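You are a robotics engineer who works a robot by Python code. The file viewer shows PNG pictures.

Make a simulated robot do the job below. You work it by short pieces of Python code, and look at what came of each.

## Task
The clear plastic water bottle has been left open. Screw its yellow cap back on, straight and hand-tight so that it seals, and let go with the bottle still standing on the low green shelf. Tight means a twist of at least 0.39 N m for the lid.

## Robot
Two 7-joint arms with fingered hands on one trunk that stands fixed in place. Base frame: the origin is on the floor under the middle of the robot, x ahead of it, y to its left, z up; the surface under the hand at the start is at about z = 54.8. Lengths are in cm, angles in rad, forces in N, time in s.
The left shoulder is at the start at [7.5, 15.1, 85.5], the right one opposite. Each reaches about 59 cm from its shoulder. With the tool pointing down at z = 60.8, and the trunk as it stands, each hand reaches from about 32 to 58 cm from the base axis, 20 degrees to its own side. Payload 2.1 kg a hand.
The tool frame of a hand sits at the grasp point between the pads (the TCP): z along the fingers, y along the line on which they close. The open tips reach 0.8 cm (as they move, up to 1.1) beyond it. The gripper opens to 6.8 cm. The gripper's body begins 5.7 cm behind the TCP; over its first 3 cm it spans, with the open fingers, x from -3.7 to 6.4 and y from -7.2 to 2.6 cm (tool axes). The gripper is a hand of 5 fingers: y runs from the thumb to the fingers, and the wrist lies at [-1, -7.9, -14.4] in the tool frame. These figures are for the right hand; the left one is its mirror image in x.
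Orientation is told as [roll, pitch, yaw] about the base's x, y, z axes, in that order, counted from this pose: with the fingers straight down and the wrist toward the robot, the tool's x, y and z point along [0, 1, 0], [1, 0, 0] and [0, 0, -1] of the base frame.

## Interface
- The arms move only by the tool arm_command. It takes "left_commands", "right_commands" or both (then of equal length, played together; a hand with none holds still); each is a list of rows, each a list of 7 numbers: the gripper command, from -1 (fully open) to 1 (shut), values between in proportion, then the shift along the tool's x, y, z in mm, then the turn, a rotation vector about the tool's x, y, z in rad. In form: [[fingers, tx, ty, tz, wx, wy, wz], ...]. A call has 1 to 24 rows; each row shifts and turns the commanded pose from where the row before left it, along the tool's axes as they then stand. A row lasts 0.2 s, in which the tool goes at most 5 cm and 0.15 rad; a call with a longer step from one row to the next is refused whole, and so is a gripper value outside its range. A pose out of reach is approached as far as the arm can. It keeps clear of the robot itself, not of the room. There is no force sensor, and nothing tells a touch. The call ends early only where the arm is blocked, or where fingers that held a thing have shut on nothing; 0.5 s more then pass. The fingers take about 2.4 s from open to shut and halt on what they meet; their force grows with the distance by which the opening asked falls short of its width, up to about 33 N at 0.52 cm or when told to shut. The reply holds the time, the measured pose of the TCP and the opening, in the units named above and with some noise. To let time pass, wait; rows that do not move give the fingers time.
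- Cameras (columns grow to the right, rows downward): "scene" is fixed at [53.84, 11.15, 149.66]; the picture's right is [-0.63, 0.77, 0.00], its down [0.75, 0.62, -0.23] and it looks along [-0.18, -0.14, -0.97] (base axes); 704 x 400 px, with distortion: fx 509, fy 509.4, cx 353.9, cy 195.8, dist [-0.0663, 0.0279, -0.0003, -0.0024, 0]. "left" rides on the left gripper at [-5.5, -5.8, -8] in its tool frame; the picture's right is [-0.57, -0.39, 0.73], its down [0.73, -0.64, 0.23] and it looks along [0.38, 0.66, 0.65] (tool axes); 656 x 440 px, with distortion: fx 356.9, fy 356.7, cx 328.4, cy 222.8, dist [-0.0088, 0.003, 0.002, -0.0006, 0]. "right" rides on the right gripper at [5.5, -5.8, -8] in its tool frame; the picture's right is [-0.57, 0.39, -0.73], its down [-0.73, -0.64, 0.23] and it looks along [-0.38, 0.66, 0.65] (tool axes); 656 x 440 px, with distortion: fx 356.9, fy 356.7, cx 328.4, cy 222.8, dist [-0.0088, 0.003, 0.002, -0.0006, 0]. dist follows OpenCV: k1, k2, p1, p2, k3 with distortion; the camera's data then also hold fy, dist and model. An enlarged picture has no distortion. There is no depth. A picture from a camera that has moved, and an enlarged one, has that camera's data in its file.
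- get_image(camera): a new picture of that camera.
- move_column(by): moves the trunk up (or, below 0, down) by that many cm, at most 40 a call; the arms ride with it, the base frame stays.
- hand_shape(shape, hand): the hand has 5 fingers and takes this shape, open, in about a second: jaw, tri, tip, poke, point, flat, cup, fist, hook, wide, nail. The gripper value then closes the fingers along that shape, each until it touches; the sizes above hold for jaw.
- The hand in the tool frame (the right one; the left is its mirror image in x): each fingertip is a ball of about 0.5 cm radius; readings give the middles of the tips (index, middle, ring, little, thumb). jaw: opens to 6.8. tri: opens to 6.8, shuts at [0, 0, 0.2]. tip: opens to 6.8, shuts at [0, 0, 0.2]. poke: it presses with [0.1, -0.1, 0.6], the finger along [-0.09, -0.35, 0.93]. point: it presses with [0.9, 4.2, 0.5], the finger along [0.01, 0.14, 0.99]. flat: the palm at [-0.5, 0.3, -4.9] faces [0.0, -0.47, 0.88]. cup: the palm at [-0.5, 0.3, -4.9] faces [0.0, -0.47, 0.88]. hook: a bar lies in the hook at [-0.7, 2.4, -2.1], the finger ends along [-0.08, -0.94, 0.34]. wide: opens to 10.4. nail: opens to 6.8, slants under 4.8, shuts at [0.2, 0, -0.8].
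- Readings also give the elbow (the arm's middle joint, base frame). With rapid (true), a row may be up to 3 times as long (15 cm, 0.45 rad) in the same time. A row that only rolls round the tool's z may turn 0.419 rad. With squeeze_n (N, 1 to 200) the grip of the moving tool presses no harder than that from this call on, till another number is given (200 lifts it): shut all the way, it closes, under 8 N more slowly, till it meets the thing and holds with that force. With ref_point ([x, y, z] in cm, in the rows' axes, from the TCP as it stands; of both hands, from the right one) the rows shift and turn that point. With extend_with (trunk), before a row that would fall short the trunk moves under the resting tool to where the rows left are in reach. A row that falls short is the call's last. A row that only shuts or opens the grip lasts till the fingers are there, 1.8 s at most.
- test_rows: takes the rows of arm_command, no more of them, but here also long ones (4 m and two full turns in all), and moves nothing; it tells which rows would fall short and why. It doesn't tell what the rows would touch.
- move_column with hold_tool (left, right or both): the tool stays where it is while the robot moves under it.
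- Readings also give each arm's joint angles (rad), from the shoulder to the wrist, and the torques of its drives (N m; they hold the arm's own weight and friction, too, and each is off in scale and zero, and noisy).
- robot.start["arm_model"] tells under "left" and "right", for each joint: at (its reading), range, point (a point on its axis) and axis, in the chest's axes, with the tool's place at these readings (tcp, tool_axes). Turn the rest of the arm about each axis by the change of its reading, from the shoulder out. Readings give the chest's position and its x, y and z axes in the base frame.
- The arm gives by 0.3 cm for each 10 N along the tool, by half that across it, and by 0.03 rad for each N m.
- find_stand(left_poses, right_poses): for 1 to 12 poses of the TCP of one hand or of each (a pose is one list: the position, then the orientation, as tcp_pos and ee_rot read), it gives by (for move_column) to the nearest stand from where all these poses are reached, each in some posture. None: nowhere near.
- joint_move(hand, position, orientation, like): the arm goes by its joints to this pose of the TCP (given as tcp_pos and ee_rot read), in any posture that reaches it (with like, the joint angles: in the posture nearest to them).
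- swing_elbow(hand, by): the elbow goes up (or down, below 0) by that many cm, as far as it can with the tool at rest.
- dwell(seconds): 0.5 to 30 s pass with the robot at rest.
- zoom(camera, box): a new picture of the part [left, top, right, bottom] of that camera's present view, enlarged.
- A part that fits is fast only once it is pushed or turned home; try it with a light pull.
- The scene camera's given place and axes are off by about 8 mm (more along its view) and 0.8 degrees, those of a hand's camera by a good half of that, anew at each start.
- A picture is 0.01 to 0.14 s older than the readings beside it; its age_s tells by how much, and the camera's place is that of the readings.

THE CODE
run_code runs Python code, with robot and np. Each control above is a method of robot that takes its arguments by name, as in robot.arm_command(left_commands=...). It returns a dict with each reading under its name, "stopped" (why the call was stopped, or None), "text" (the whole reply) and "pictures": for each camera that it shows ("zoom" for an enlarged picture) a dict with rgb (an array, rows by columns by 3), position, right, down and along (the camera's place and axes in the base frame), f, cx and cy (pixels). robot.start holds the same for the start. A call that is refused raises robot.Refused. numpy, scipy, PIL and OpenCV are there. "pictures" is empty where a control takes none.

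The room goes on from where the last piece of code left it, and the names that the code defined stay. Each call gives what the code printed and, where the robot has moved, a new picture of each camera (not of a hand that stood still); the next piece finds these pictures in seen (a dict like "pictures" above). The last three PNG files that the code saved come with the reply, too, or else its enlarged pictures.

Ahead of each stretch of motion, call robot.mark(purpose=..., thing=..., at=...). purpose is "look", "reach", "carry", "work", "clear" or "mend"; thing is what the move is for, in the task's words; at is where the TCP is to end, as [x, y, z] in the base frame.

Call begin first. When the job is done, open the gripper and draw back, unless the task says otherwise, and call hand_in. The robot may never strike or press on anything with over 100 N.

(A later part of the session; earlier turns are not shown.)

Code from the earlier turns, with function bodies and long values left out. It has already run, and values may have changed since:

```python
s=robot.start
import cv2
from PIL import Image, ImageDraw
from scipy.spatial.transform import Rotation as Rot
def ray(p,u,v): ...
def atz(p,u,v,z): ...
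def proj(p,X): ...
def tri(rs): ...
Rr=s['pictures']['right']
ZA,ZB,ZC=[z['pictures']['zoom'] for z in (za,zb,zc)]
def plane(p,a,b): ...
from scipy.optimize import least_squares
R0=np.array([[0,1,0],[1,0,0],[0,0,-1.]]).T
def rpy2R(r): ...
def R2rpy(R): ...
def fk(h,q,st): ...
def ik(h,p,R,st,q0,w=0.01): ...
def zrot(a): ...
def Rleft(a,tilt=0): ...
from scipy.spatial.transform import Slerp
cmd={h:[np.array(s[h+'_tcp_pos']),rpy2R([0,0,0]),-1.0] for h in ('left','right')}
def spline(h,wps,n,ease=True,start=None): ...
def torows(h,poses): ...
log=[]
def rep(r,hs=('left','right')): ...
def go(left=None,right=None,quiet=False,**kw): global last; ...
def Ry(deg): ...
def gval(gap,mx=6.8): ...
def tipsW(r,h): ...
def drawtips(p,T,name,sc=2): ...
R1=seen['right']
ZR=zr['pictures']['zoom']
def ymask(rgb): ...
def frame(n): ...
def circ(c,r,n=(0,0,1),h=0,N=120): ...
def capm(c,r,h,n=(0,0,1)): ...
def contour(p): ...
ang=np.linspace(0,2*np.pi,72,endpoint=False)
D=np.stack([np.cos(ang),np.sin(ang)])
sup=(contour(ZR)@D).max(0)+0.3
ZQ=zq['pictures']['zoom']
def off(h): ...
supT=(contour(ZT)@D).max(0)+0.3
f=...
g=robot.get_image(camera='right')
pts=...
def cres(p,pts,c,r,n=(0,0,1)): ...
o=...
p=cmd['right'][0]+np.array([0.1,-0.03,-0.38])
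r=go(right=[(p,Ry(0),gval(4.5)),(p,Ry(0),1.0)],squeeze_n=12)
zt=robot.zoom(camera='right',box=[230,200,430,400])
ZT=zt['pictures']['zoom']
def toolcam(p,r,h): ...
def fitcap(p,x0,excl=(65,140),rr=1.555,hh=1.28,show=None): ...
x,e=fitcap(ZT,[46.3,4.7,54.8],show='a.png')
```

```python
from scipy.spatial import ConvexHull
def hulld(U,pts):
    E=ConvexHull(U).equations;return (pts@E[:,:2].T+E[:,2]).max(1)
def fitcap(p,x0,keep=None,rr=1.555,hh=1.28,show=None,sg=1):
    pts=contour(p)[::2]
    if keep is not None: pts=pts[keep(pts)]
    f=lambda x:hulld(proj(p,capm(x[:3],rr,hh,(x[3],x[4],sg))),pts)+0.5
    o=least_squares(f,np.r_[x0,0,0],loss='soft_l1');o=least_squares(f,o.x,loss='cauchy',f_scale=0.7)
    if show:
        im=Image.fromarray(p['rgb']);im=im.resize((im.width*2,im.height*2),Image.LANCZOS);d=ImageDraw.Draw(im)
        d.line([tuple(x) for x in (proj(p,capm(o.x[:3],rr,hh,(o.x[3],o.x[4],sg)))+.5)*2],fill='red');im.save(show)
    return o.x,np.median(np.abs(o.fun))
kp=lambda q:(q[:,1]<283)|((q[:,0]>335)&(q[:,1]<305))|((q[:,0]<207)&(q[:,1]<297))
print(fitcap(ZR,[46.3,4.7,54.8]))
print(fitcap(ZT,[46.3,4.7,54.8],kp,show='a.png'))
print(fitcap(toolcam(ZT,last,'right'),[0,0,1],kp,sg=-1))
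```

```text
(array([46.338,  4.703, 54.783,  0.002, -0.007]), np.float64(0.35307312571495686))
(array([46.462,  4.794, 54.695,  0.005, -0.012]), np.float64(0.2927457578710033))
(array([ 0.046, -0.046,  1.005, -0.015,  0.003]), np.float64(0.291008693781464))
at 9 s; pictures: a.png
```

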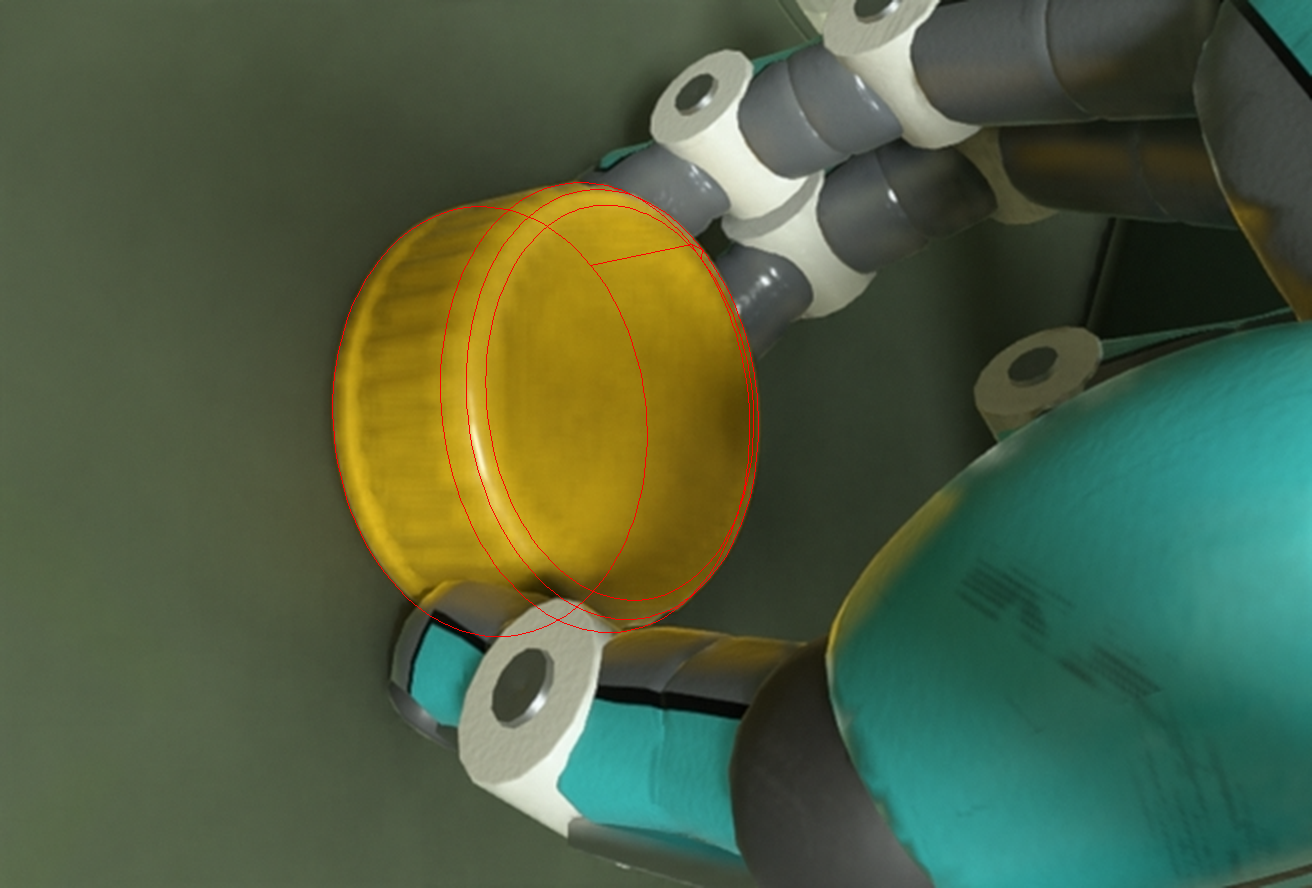

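```python
B0=np.array([54.9,4.35,66.2]);RL=Rleft(65);W=np.array([42.2,2.0,0])
p0=cmd['right'][0]
pr=spline('right',[(p0+[-0.3,0,4],Ry(0),1),([43.5,3.8,70],Ry(15),1),([42.4,2,82],Ry(100),1)],22)
pre=B0-6.5*RL[:,2]
Rm=Slerp([0,1],Rot.from_matrix([R0,RL]))(0.93).as_matrix()
pl=spline('left',[([48,16.5,69.5],Rm,-1),(pre,RL,-0.85)],22)
for h,p in (('left',pl),('right',pr)):
    a=np.array(torows(h,p));print(np.linalg.norm(a[:,1:4],axis=1).max(),np.linalg.norm(a[:,4:],axis=1).max())
t=robot.test_rows(left_commands=torows('left',pl),right_commands=torows('right',pr))['text'];print(t)
if t.startswith('every row is in reach'):
    robot.mark(purpose='reach',thing='water bottle',at=[float(x) for x in pre])
    r=robot.hand_shape(shape='wide',hand='left')
    r=go(left=pl,right=pr)
```

```text
26.848440115187977 0.0878224376734808
32.51828516095634 0.09807927264136254
every row is in reach
left fingertips at the last pose, as now bent (base frame): [[55.4, 11.7, 66.7], [55.6, 11.6, 65.6], [55.5, 11.9, 64.5], [54.8, 12.9, 63.5], [48.4, 8.5, 66.3]]
right fingertips at the last pose, as now bent (base frame): [[41.3, 3.6, 81.7], [42.4, 3.6, 81.8], [43.9, 1.8, 85.9], [44.7, 1.9, 86.4], [42.5, 0.1, 81.8]]
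t 15.5 stopped None chest [6.0, 0.11, 85.92]
left [51.83, 10.24, 66.38] [-1.569, 0.004, 0.434] cmd [52.153 10.241 66.2  ] [-1.571  0.     0.436] gap 9.63
  tips [[-0.4, 5.19, -0.68], [0.69, 5.22, -0.62], [1.82, 5.32, -0.92], [3.04, 4.97, -2.31], [-0.07, -5.3, -0.64]]
  q [0.677, 0.387, -0.349, 1.262, 2.046, -0.302, 0.009] tau [4.48, 2.09, 0.54, 1.99, 0.07, 0.04, 0.03] elbow [17.9, 22.36, 67.57]
right [42.23, 1.99, 81.93] [0.0, 0.005, 1.744] cmd [42.4  2.  82. ] [0.    0.    1.745] gap 2.13
  tips [[0.56, 1.71, 0.35], [-0.51, 1.39, 0.3], [-1.69, -0.28, -4.32], [-2.42, -0.32, -4.73], [0.08, -1.88, 0.26]]
  q [1.906, 0.187, -1.112, 0.998, 1.881, -1.6, -0.834] tau [7.05, -0.08, 2.05, 0.37, 0.12, 0.06, 0.02] elbow [29.13, -17.08, 88.57]
at 15 s; pictures: scene, right, left
```

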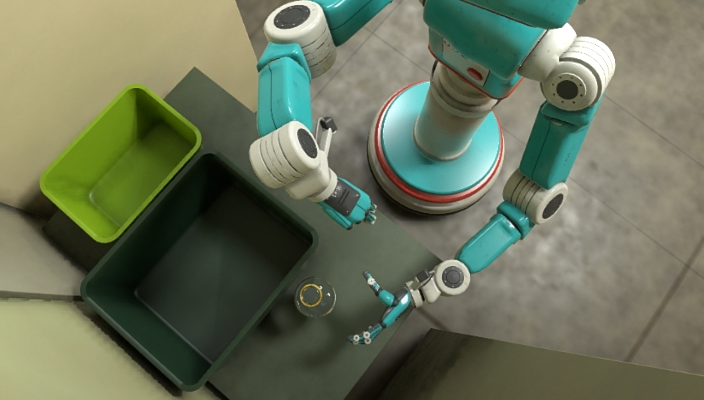

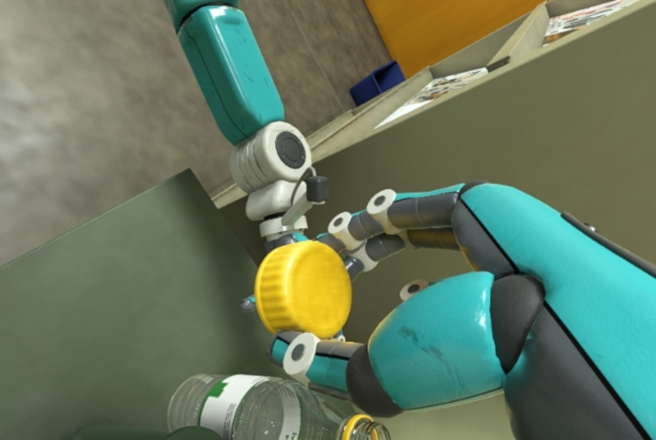

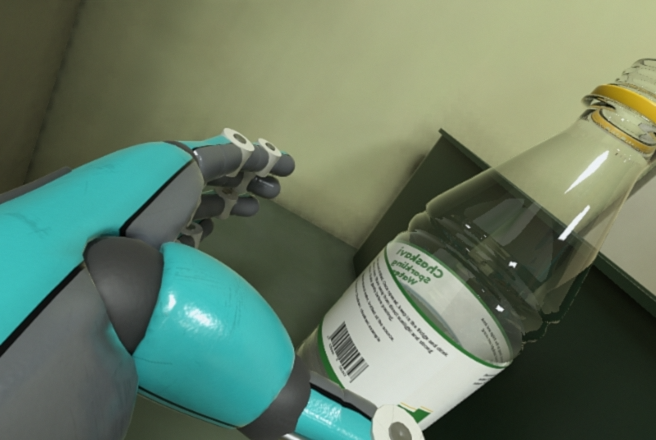

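```python
L2=seen['left'];st2=last
zt=robot.zoom(camera='right',box=[230,200,430,400]);ZT=zt['pictures']['zoom']
print('cap in tool',fitcap(toolcam(ZT,last,'right'),[0,0,1],kp,sg=-1))
zs=robot.zoom(camera='scene',box=[280,255,440,355]);ZS=zs['pictures']['zoom']
drawtips(ZS,tipsW(last,'left'),'a.png')
zl=robot.zoom(camera='left',box=[210,40,656,440]);ZL=zl['pictures']['zoom']
drawtips(ZL,tipsW(last,'left'),'b.png')
zl2=robot.zoom(camera='left',box=[200,115,310,225]);ZL2=zl2['pictures']['zoom']
drawtips(ZL2,tipsW(last,'left'),'c.png')
print(tipsW(last,'left'))
```

```text
cap in tool (array([0.067, 0.205, 0.769, 0.01 , 0.015]), np.float64(0.679276560945425))
[[56.255 13.039 66.76 ]
 [56.302 12.997 65.67 ]
 [56.262 13.312 64.54 ]
 [55.355 14.426 63.324]
 [46.753  8.592 66.472]]
at 15 s; pictures: a.png, b.png, c.png
```

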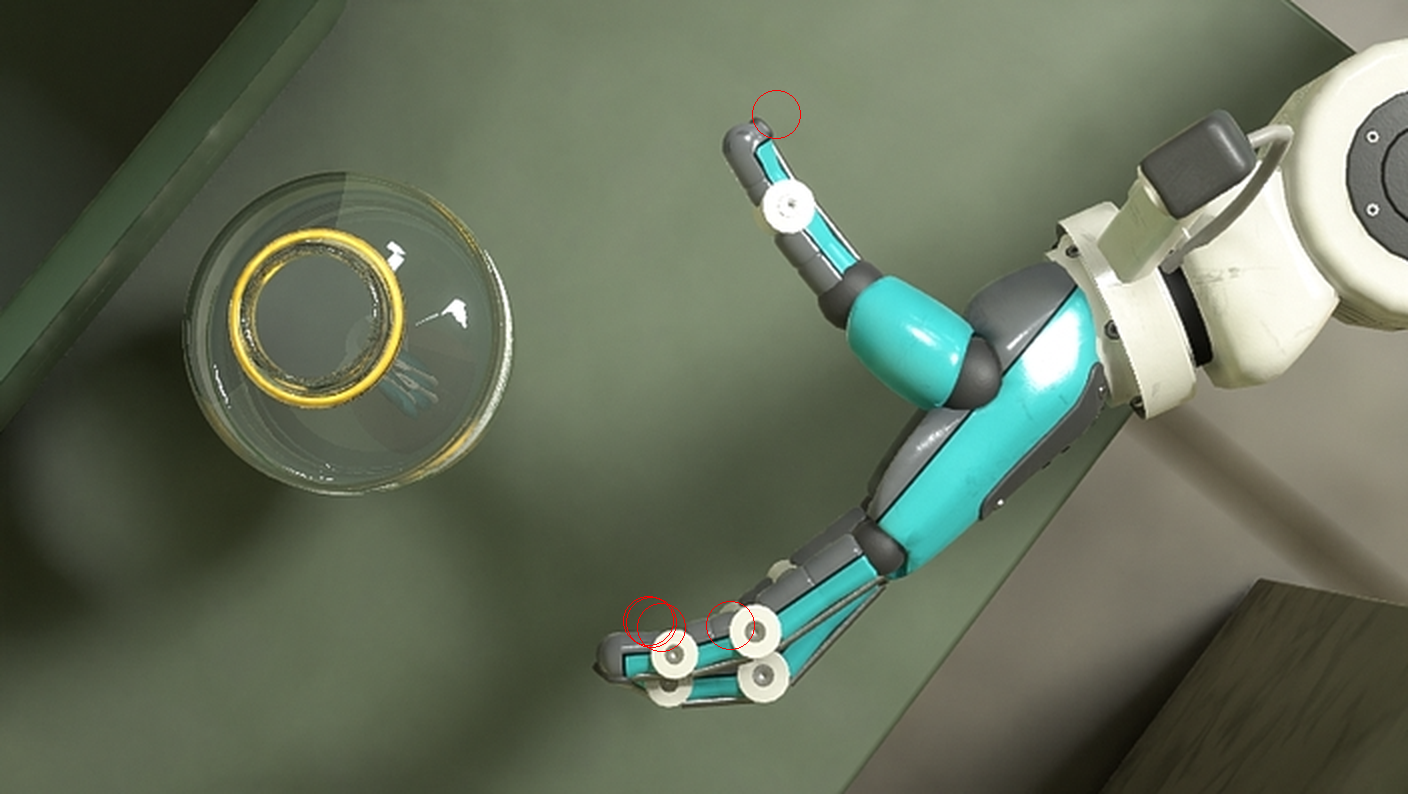

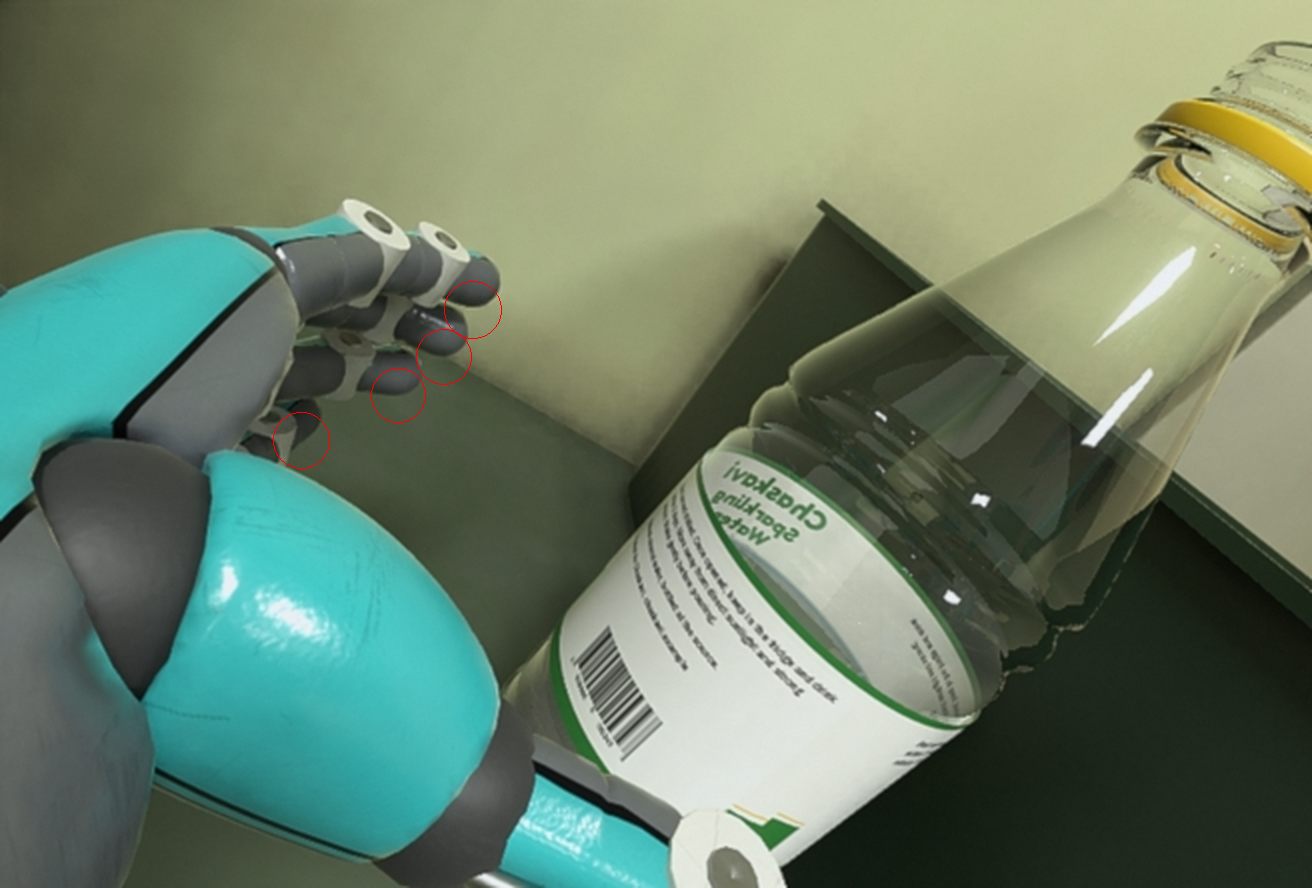

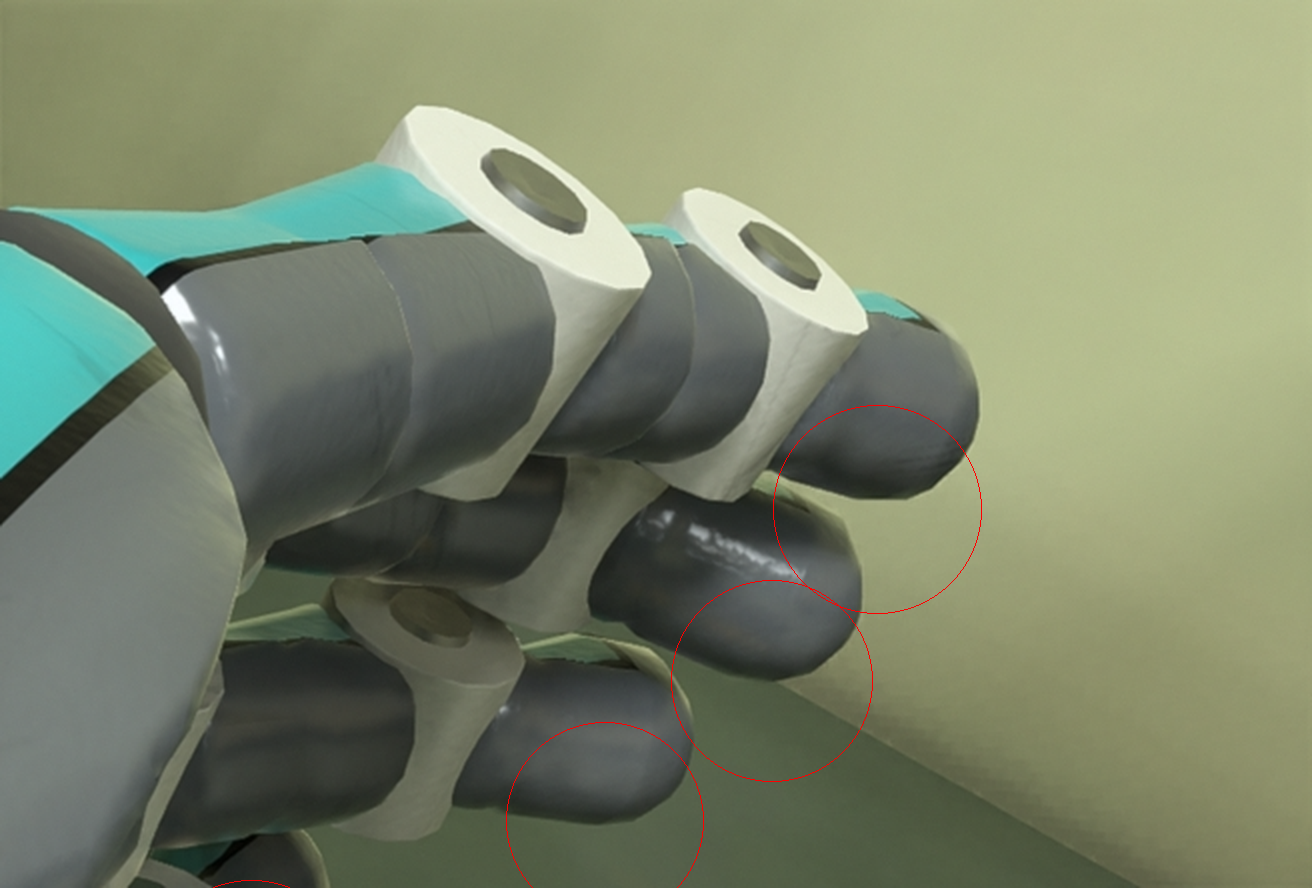

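```python
T=tipsW(last,'left')
d1=T[4]-atz(ZS,746/2,146/2,T[4][2]);d2=T[0]-atz(ZS,620/2,654/2,T[0][2]);print(d1,d2)
soff=(d1+d2)/2
print('bottle',atz(ZS,348/2,334/2,66.5)+soff,'ring',atz(ZS,317.5/2,318/2,74.5)+soff,'dia',np.linalg.norm(atz(ZS,348/2,171/2,68)-atz(ZS,348/2,492/2,68)))
pts=np.array([(718,446),(702,470),(720,535),(790,625),(860,682),(920,722),(965,726),(979,700),(950,630),(880,543),(800,478),(750,451)])/2
o=least_squares(lambda x:cres(ZL,pts,x,3.2),[55,4.4,65.3],diff_step=1e-4);print('left cam',o.x,np.std(o.fun),o.x+0.42*ZL['down']+0.05*ZL['right'])
for p,r in ((Rr,s),(R1,log[0]),(ZT,last)):
    q=toolcam(p,r,'right');print(q['position'],q['right'],q['down'],q['along'])
CT=toolcam(Rr,s,'right');CT['position']=np.array([5.6,-5.78,-7.92])
def rcam(p):
    q=dict(p)
    for k in ('position','right','down','along'): q[k]=CT[k]
    return q
print(fitcap(rcam(ZT),[0,0,1],kp,sg=-1,show='a.png'))
```

```text
[-0.905  0.051  0.   ] [-0.867  0.078  0.   ]
bottle [54.905  4.712 66.5  ] ring [54.854  4.712 74.5  ] dia 6.334512835475563
left cam [54.225  5.177 66.84 ] 1.0519980498802473 [54.017  4.935 66.562]
[ 5.634 -5.796 -7.9  ] [-0.567  0.387 -0.727] [-0.733 -0.641  0.23 ] [-0.377  0.663  0.647]
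[ 5.584 -5.686 -8.01 ] [-0.566  0.386 -0.728] [-0.733 -0.64   0.23 ] [-0.378  0.664  0.645]
[ 5.472 -5.611 -8.052] [-0.567  0.385 -0.728] [-0.732 -0.641  0.231] [-0.378  0.664  0.645]
(array([0.206, 0.022, 0.916, 0.01 , 0.017]), np.float64(0.6753084633841979))
at 15 s; pictures: a.png
```

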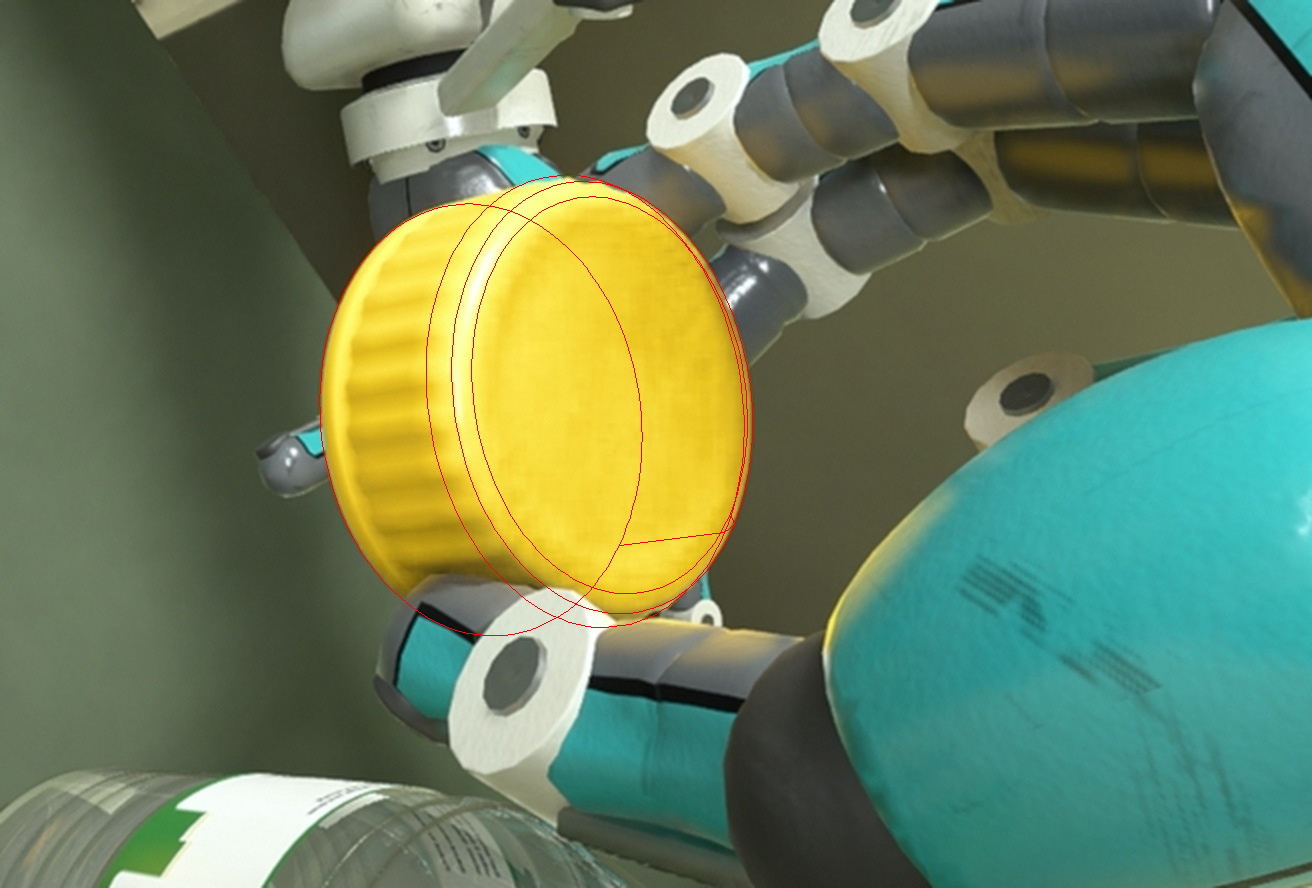

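```python
B0=np.array([54.9,4.68,66.2]);G0=B0+0.6*RL[:,2]
robot.mark(purpose='reach',thing='water bottle',at=[float(x) for x in G0])
oL=np.array([0.3,0.0,-0.12])
pl=spline('left',[(G0+oL-1.5*RL[:,2],RL,-0.75),(G0+oL,RL,-0.62)],7)
pl+=[(G0+oL,RL,-0.55),(G0+oL,RL,1.0)]
r=go(left=pl,squeeze_n=15)
zs=robot.zoom(camera='scene',box=[270,250,400,340]);ZS=zs['pictures']['zoom']
drawtips(ZS,tipsW(last,'left')-soff,'a.png')
```

```text
t 18.7 stopped None chest [6.0, 0.08, 85.93]
left [55.35, 4.19, 66.12] [-1.569, 0.004, 0.432] cmd [55.454  4.136 66.08 ] [-1.571  0.     0.436] gap 6.16
  tips [[-0.41, 3.72, 0.22], [0.66, 3.29, 0.31], [1.77, 3.34, -0.03], [2.9, 3.73, -1.21], [0.03, -3.48, 0.24]]
  q [0.855, 0.115, -0.312, 0.956, 2.007, -0.312, -0.176] tau [5.95, 0.49, -0.01, 1.79, 0.04, 0.0, 0.02] elbow [22.24, 16.59, 68.94]
at 19 s; pictures: scene, left, a.png
```

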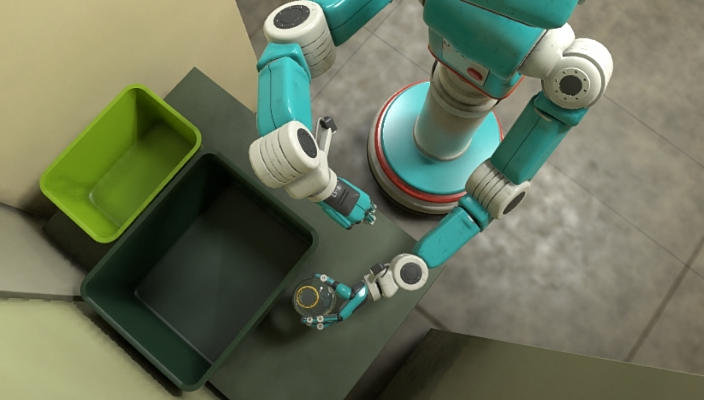

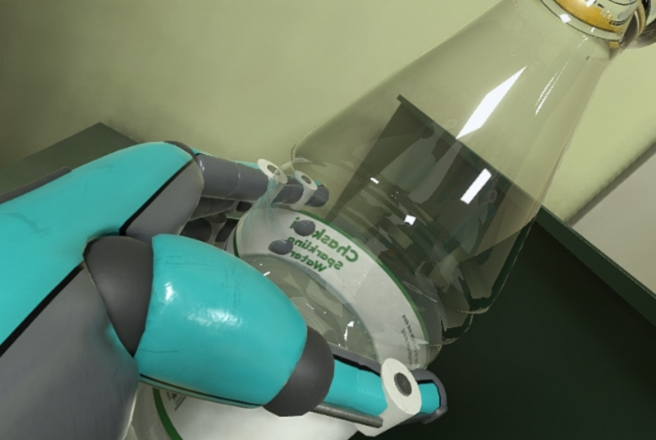

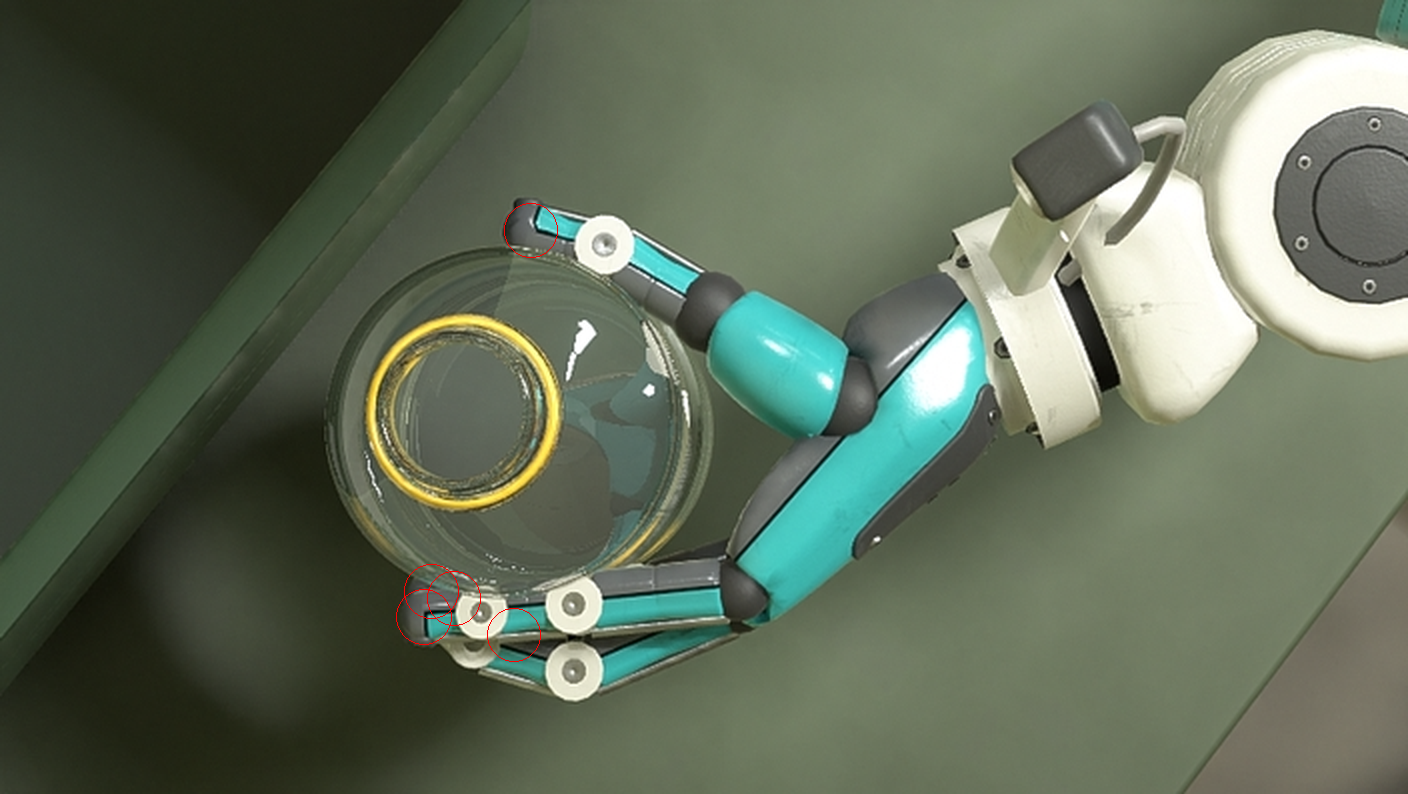

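```python
print('ring',atz(ZS,463/2,412/2,74.7)+soff,'was',atz(ZA,325.5,201,74.7)+soff)
print('shoulder',atz(ZS,503/2,422/2,68.3)+soff)
zs=robot.zoom(camera='scene',box=[285,265,345,330]);ZS=zs['pictures']['zoom']
Image.fromarray(ZS['rgb']).resize((1408,794),Image.LANCZOS).save('a.png')
L3=robot.get_image(camera='left')['pictures']['left']
Image.fromarray(L3['rgb']).resize((1312,880),Image.LANCZOS).save('b.png')
zr=robot.zoom(camera='right',box=[150,280,410,440]);ZR3=zr['pictures']['zoom']
Image.fromarray(ZR3['rgb']).resize((1312,888),Image.LANCZOS).save('c.png')
```

```text
ring [55.334  4.484 74.7  ] was [54.859  4.73  74.7  ]
shoulder [55.215  4.578 68.3  ]
at 19 s; pictures: a.png, b.png, c.png
```

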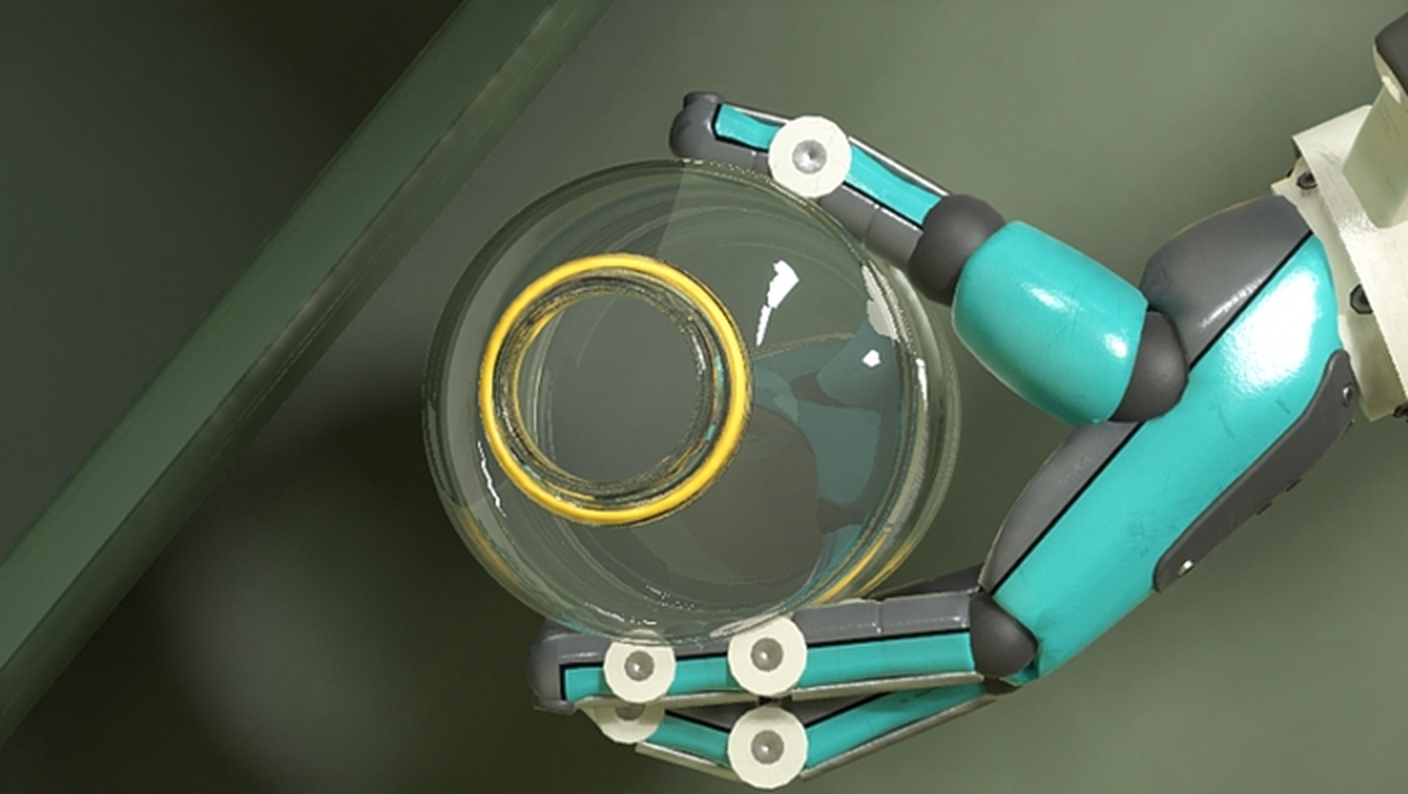

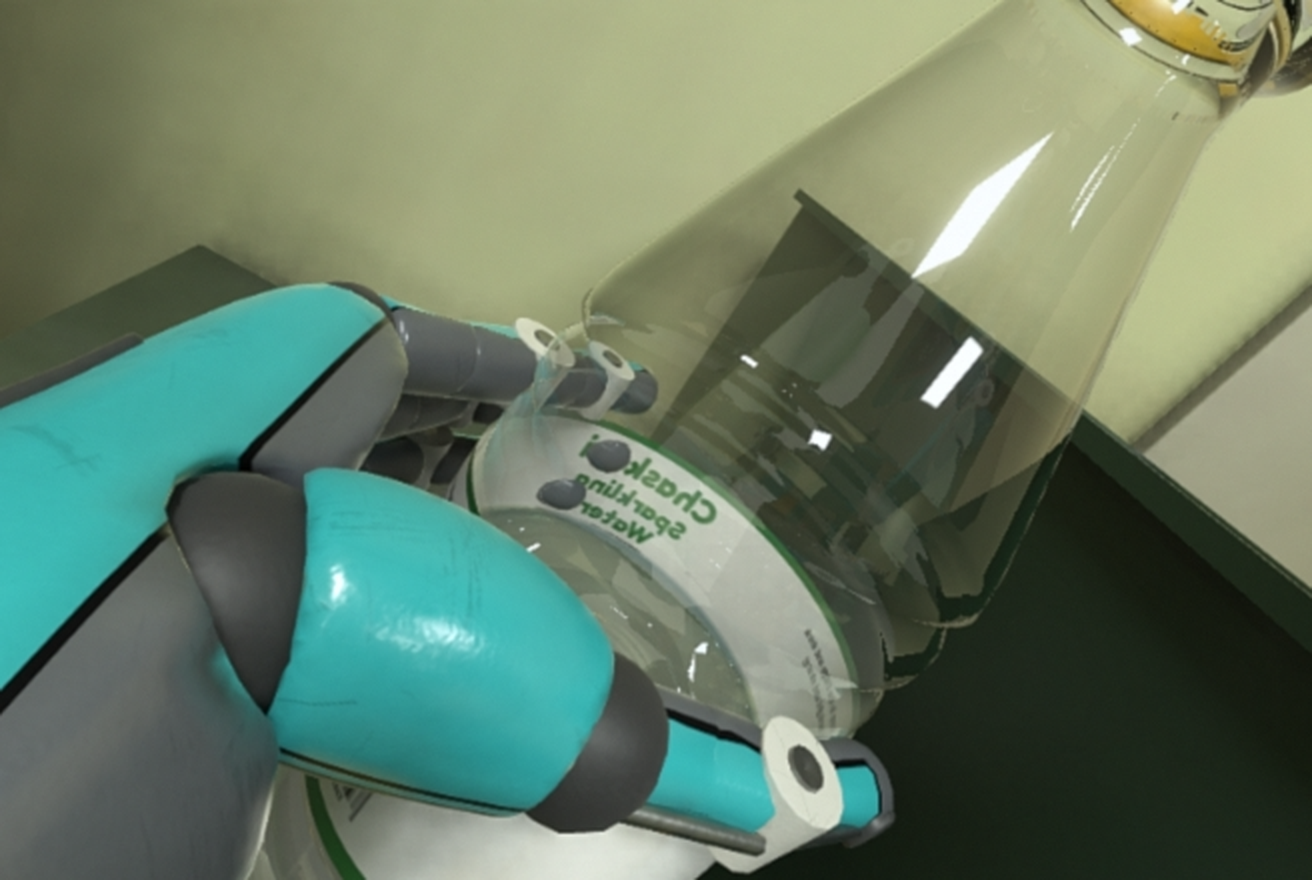

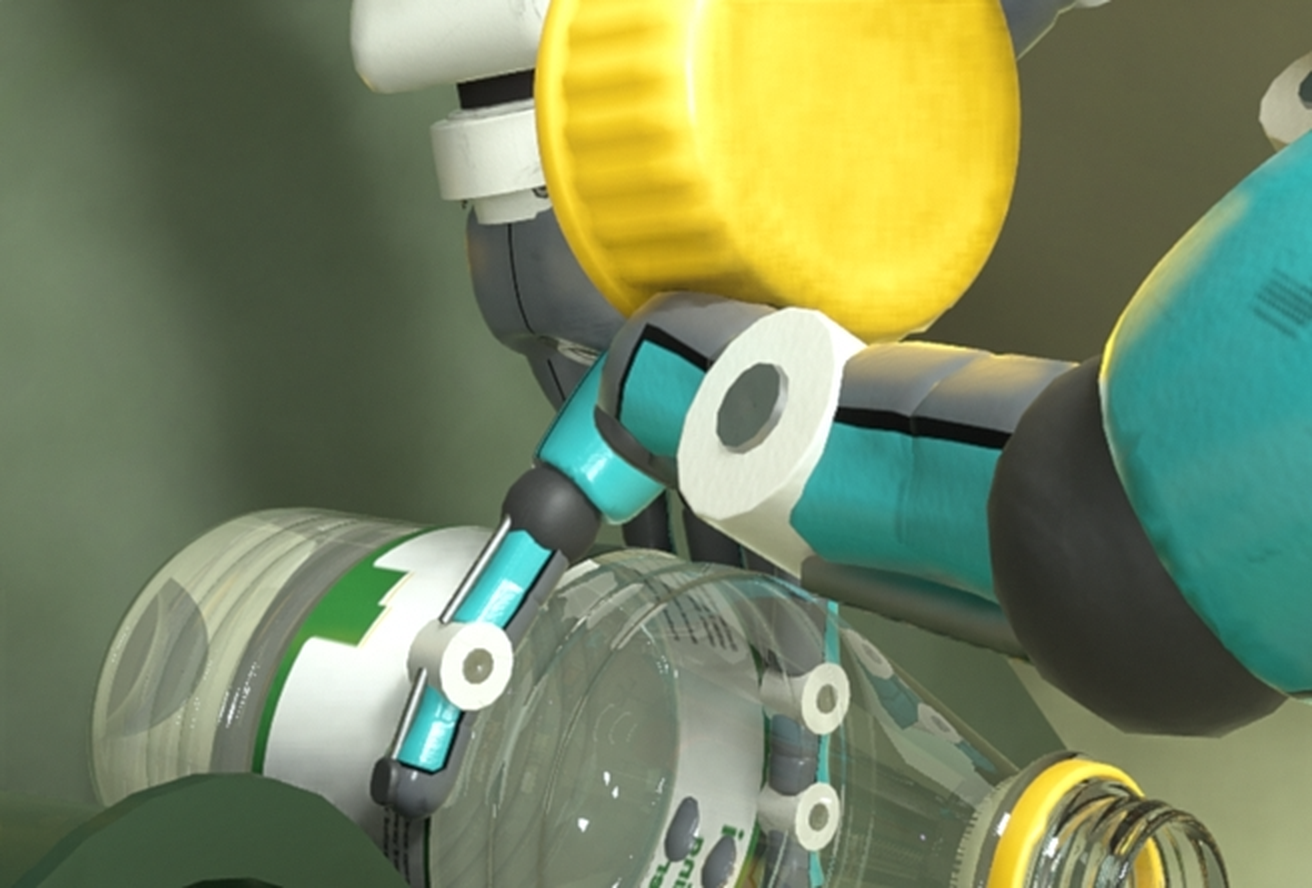

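```python
pts=np.array([(962,430),(956,360),(932,302),(946,510),(905,570)])/2
o=least_squares(lambda x:cres(ZS,pts,[x[0],x[1],56],3.17),[55.5,4.8],diff_step=1e-4);foot=np.r_[o.x,56]+soff;print(foot,o.fun)
top=np.array([55.334,4.484,74.7]);n=(top-foot)/np.linalg.norm(top-foot);print(n)
im=Image.fromarray(ZR3['rgb']).resize((1312,888));d=ImageDraw.Draw(im)
for hh,rr in ((-1.2,2.9),(0,3.17),(4.5,3.2),(9.9,3.2),(18.7,1.62),(20,1.3)):
    d.line([tuple(x) for x in proj(ZR3,circ(foot,rr,n,hh))*2],fill='red')
im.save('a.png')
Rc=Rot.from_rotvec(np.cross(n,[0,0,1])).as_matrix();RL2=Rc@RL
p0=cmd['left'][0];GW=np.array([W[0]+0.4,W[1]-0.5,p0[2]])
pl=spline('left',[(p0+[-0.5,0.3,1.2],RL,1),([46.8,4.3,p0[2]+1.3],RL2,1),(GW+[0,0,0.7],RL2,1)],14)
print(robot.test_rows(left_commands=torows('left',pl))['text'])
```

```text
[54.975  4.692 56.   ] [ 0.974  0.156 -0.575 -0.642 -0.067]
[ 0.019 -0.011  1.   ]
every row is in reach
left fingertips at the last pose, as now bent (base frame): [[45.8, 2.9, 67.3], [45.5, 2.7, 66.2], [45.5, 3.0, 65.1], [45.3, 4.2, 64.0], [39.3, -0.1, 66.8]]
at 19 s; pictures: scene, a.png
```

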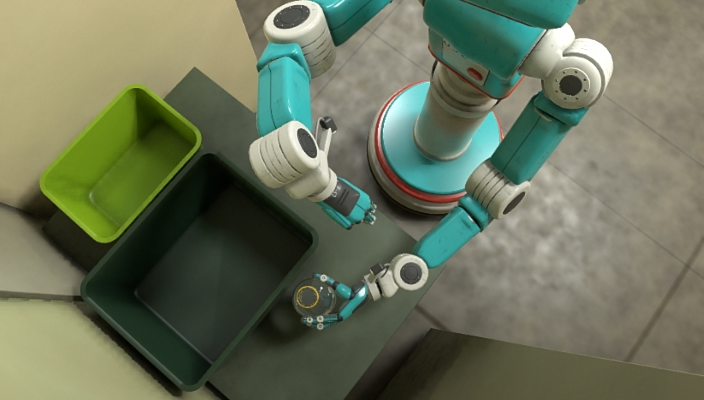

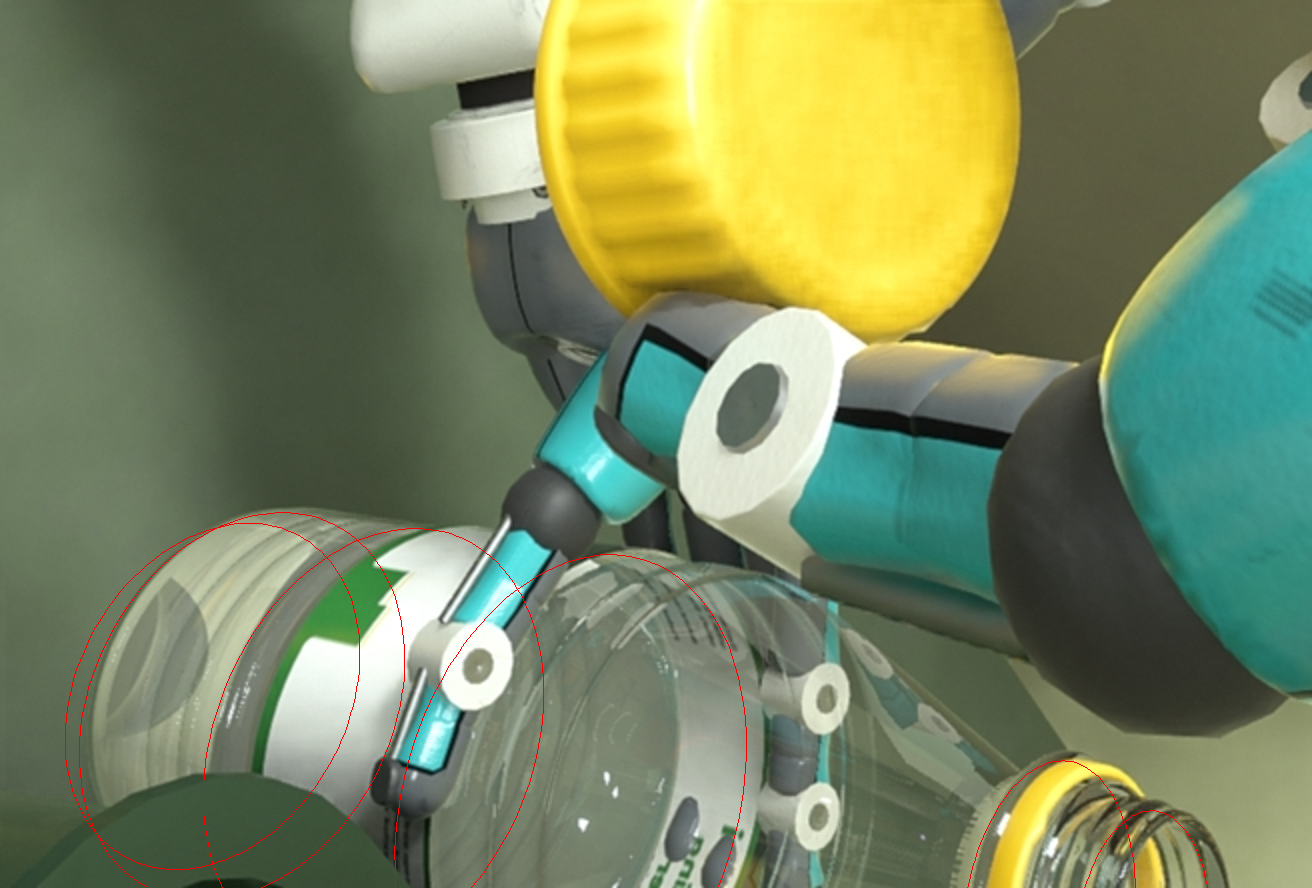

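```python
robot.mark(purpose='carry',thing='water bottle',at=[float(x) for x in GW])
Ghome=p0.copy()
r=go(left=pl)
L4=robot.get_image(camera='left')['pictures']['left']
zr=robot.zoom(camera='right',box=[30,150,380,390]);ZR4=zr['pictures']['zoom']
Image.fromarray(ZR4['rgb']).resize((1312,888),Image.LANCZOS).save('c.png')
```

```text
t 22.4 stopped None chest [5.99, 0.11, 85.92]
left [42.39, 1.55, 66.96] [-1.588, -0.009, 0.434] cmd [42.6   1.5  66.78] [-1.589 -0.013  0.436] gap 6.16
  tips [[-0.31, 3.57, 0.35], [0.75, 3.19, 0.4], [1.82, 3.13, 0.05], [2.87, 3.37, -1.01], [0.03, -3.48, 0.24]]
  q [0.55, 0.599, -0.878, 1.857, 2.129, 0.389, 0.047] tau [4.27, 0.66, 2.02, 2.26, -0.31, -0.03, 0.1] elbow [14.9, 25.89, 67.45]
at 22 s; pictures: scene, left, c.png
```

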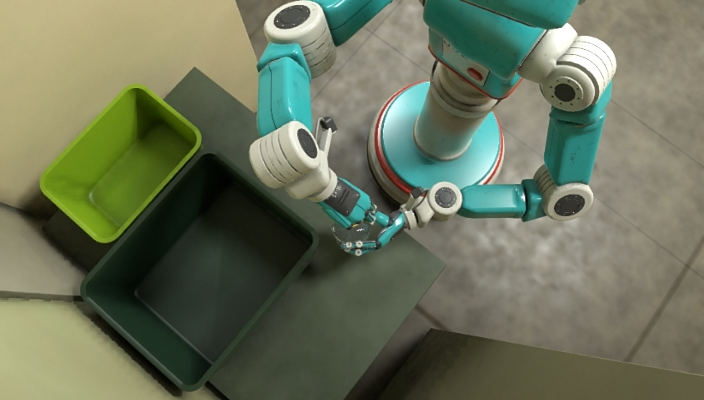

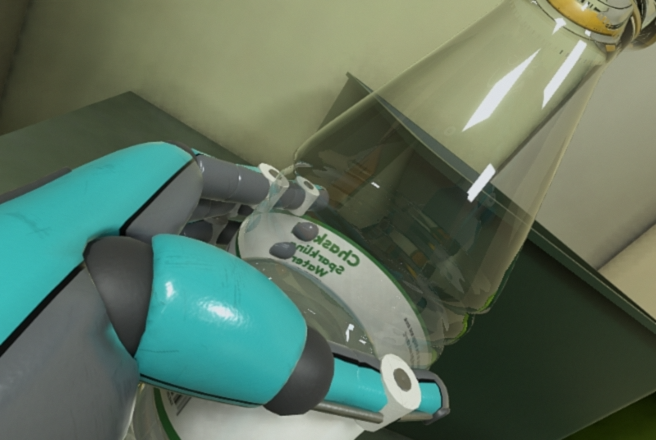

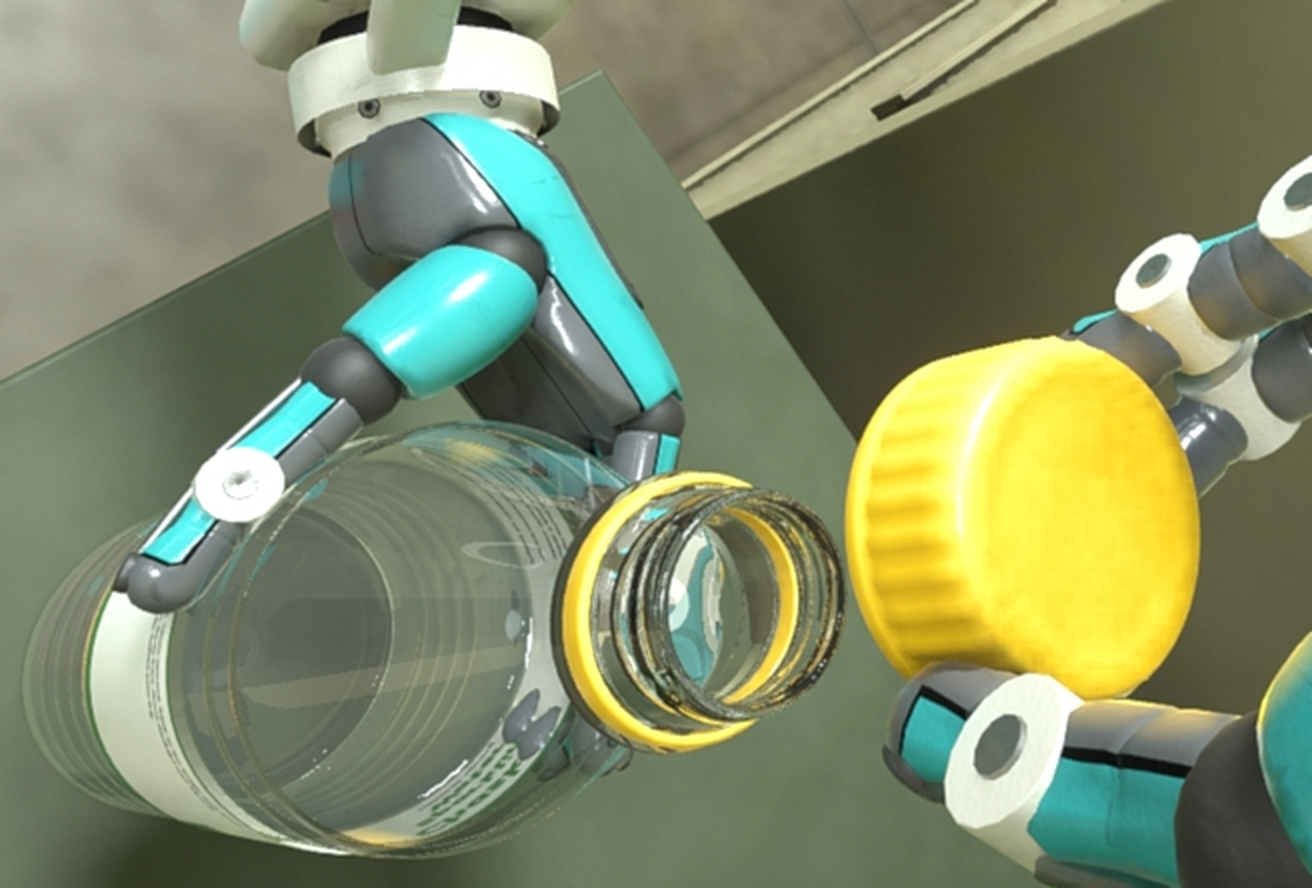

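```python
def zoomp(cam,box): return robot.zoom(camera=cam,box=box)['pictures']['zoom']
def show(p,curves,name,sc=2):
    im=Image.fromarray(p['rgb']);im=im.resize((im.width*sc,im.height*sc),Image.LANCZOS);d=ImageDraw.Draw(im)
    for c in curves: d.line([tuple(x) for x in (proj(p,c)+.5)*sc],fill='red')
    im.save(name)
def ringm(c,n=(0,0,1),rr=1.61): return np.r_[circ(c,rr,n,-0.3),circ(c,rr,n,-0.05),circ(c,rr-0.05,n,0)]
def fitring(p,x0,n=(0,0,1),keep=None,rr=1.61):
    a=p['rgb'].astype(float);m=((a[...,0]-a[...,2]>85)&(a[...,1]-a[...,2]>60)).astype('uint8')
    m=cv2.morphologyEx(m,cv2.MORPH_OPEN,np.ones((3,3),'uint8'))
    v,u=np.nonzero(m);q=np.stack([u,v],1).astype(float)
    if keep is not None: q=q[keep(q)]
    x=np.array(x0,float)
    for it in range(2):
        c=proj(p,x)[0];dd=hulld(proj(p,ringm(x,n,rr)),q);k=np.abs(dd)<(30 if it==0 else 5)
        qq=q[k];an=(np.degrees(np.arctan2(*(qq-c).T))//2).astype(int)
        pts=np.array([qq[an==i][np.argmax(dd[k][an==i])] for i in np.unique(an)])
        f=lambda x:hulld(proj(p,ringm(x,n,rr)),pts)
        o=least_squares(f,x,loss='soft_l1');o=least_squares(f,o.x,loss='cauchy');x=o.x
    return x,np.median(np.abs(o.fun)),len(pts)
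ZN=zoomp('right',[160,268,275,365]);x0=atz(ZR4,685/2,610/2,75.7)
x,e,k=fitring(ZN,x0,keep=lambda q:q[:,0]<470);print(x0,x,e,k)
show(ZN,[ringm(x),circ(x,1.28,h=1.3)],'a.png')
ZF=zoomp('right',[25,255,200,392])
pts=np.array([(108,595),(92,640),(85,690),(93,740),(120,783),(160,813),(210,835)])/2
sh=[circ([x[0],x[1],z],r_) for z,r_ in ((56.8,3.17),(61.3,3.2),(66.8,3.2),(69.3,3.17))]
show(ZF,sh,'b.png')
show(ZQ,[circ([54.8,4.35,z],r_) for z,r_ in ((56,3.17),(60.5,3.2),(65.9,3.2),(68.4,3.17))],'c.png')
```

```text
[42.531  2.071 75.7  ] [42.837  2.515 75.188] 1.0660237815803555 129
at 22 s; pictures: a.png, b.png, c.png
```

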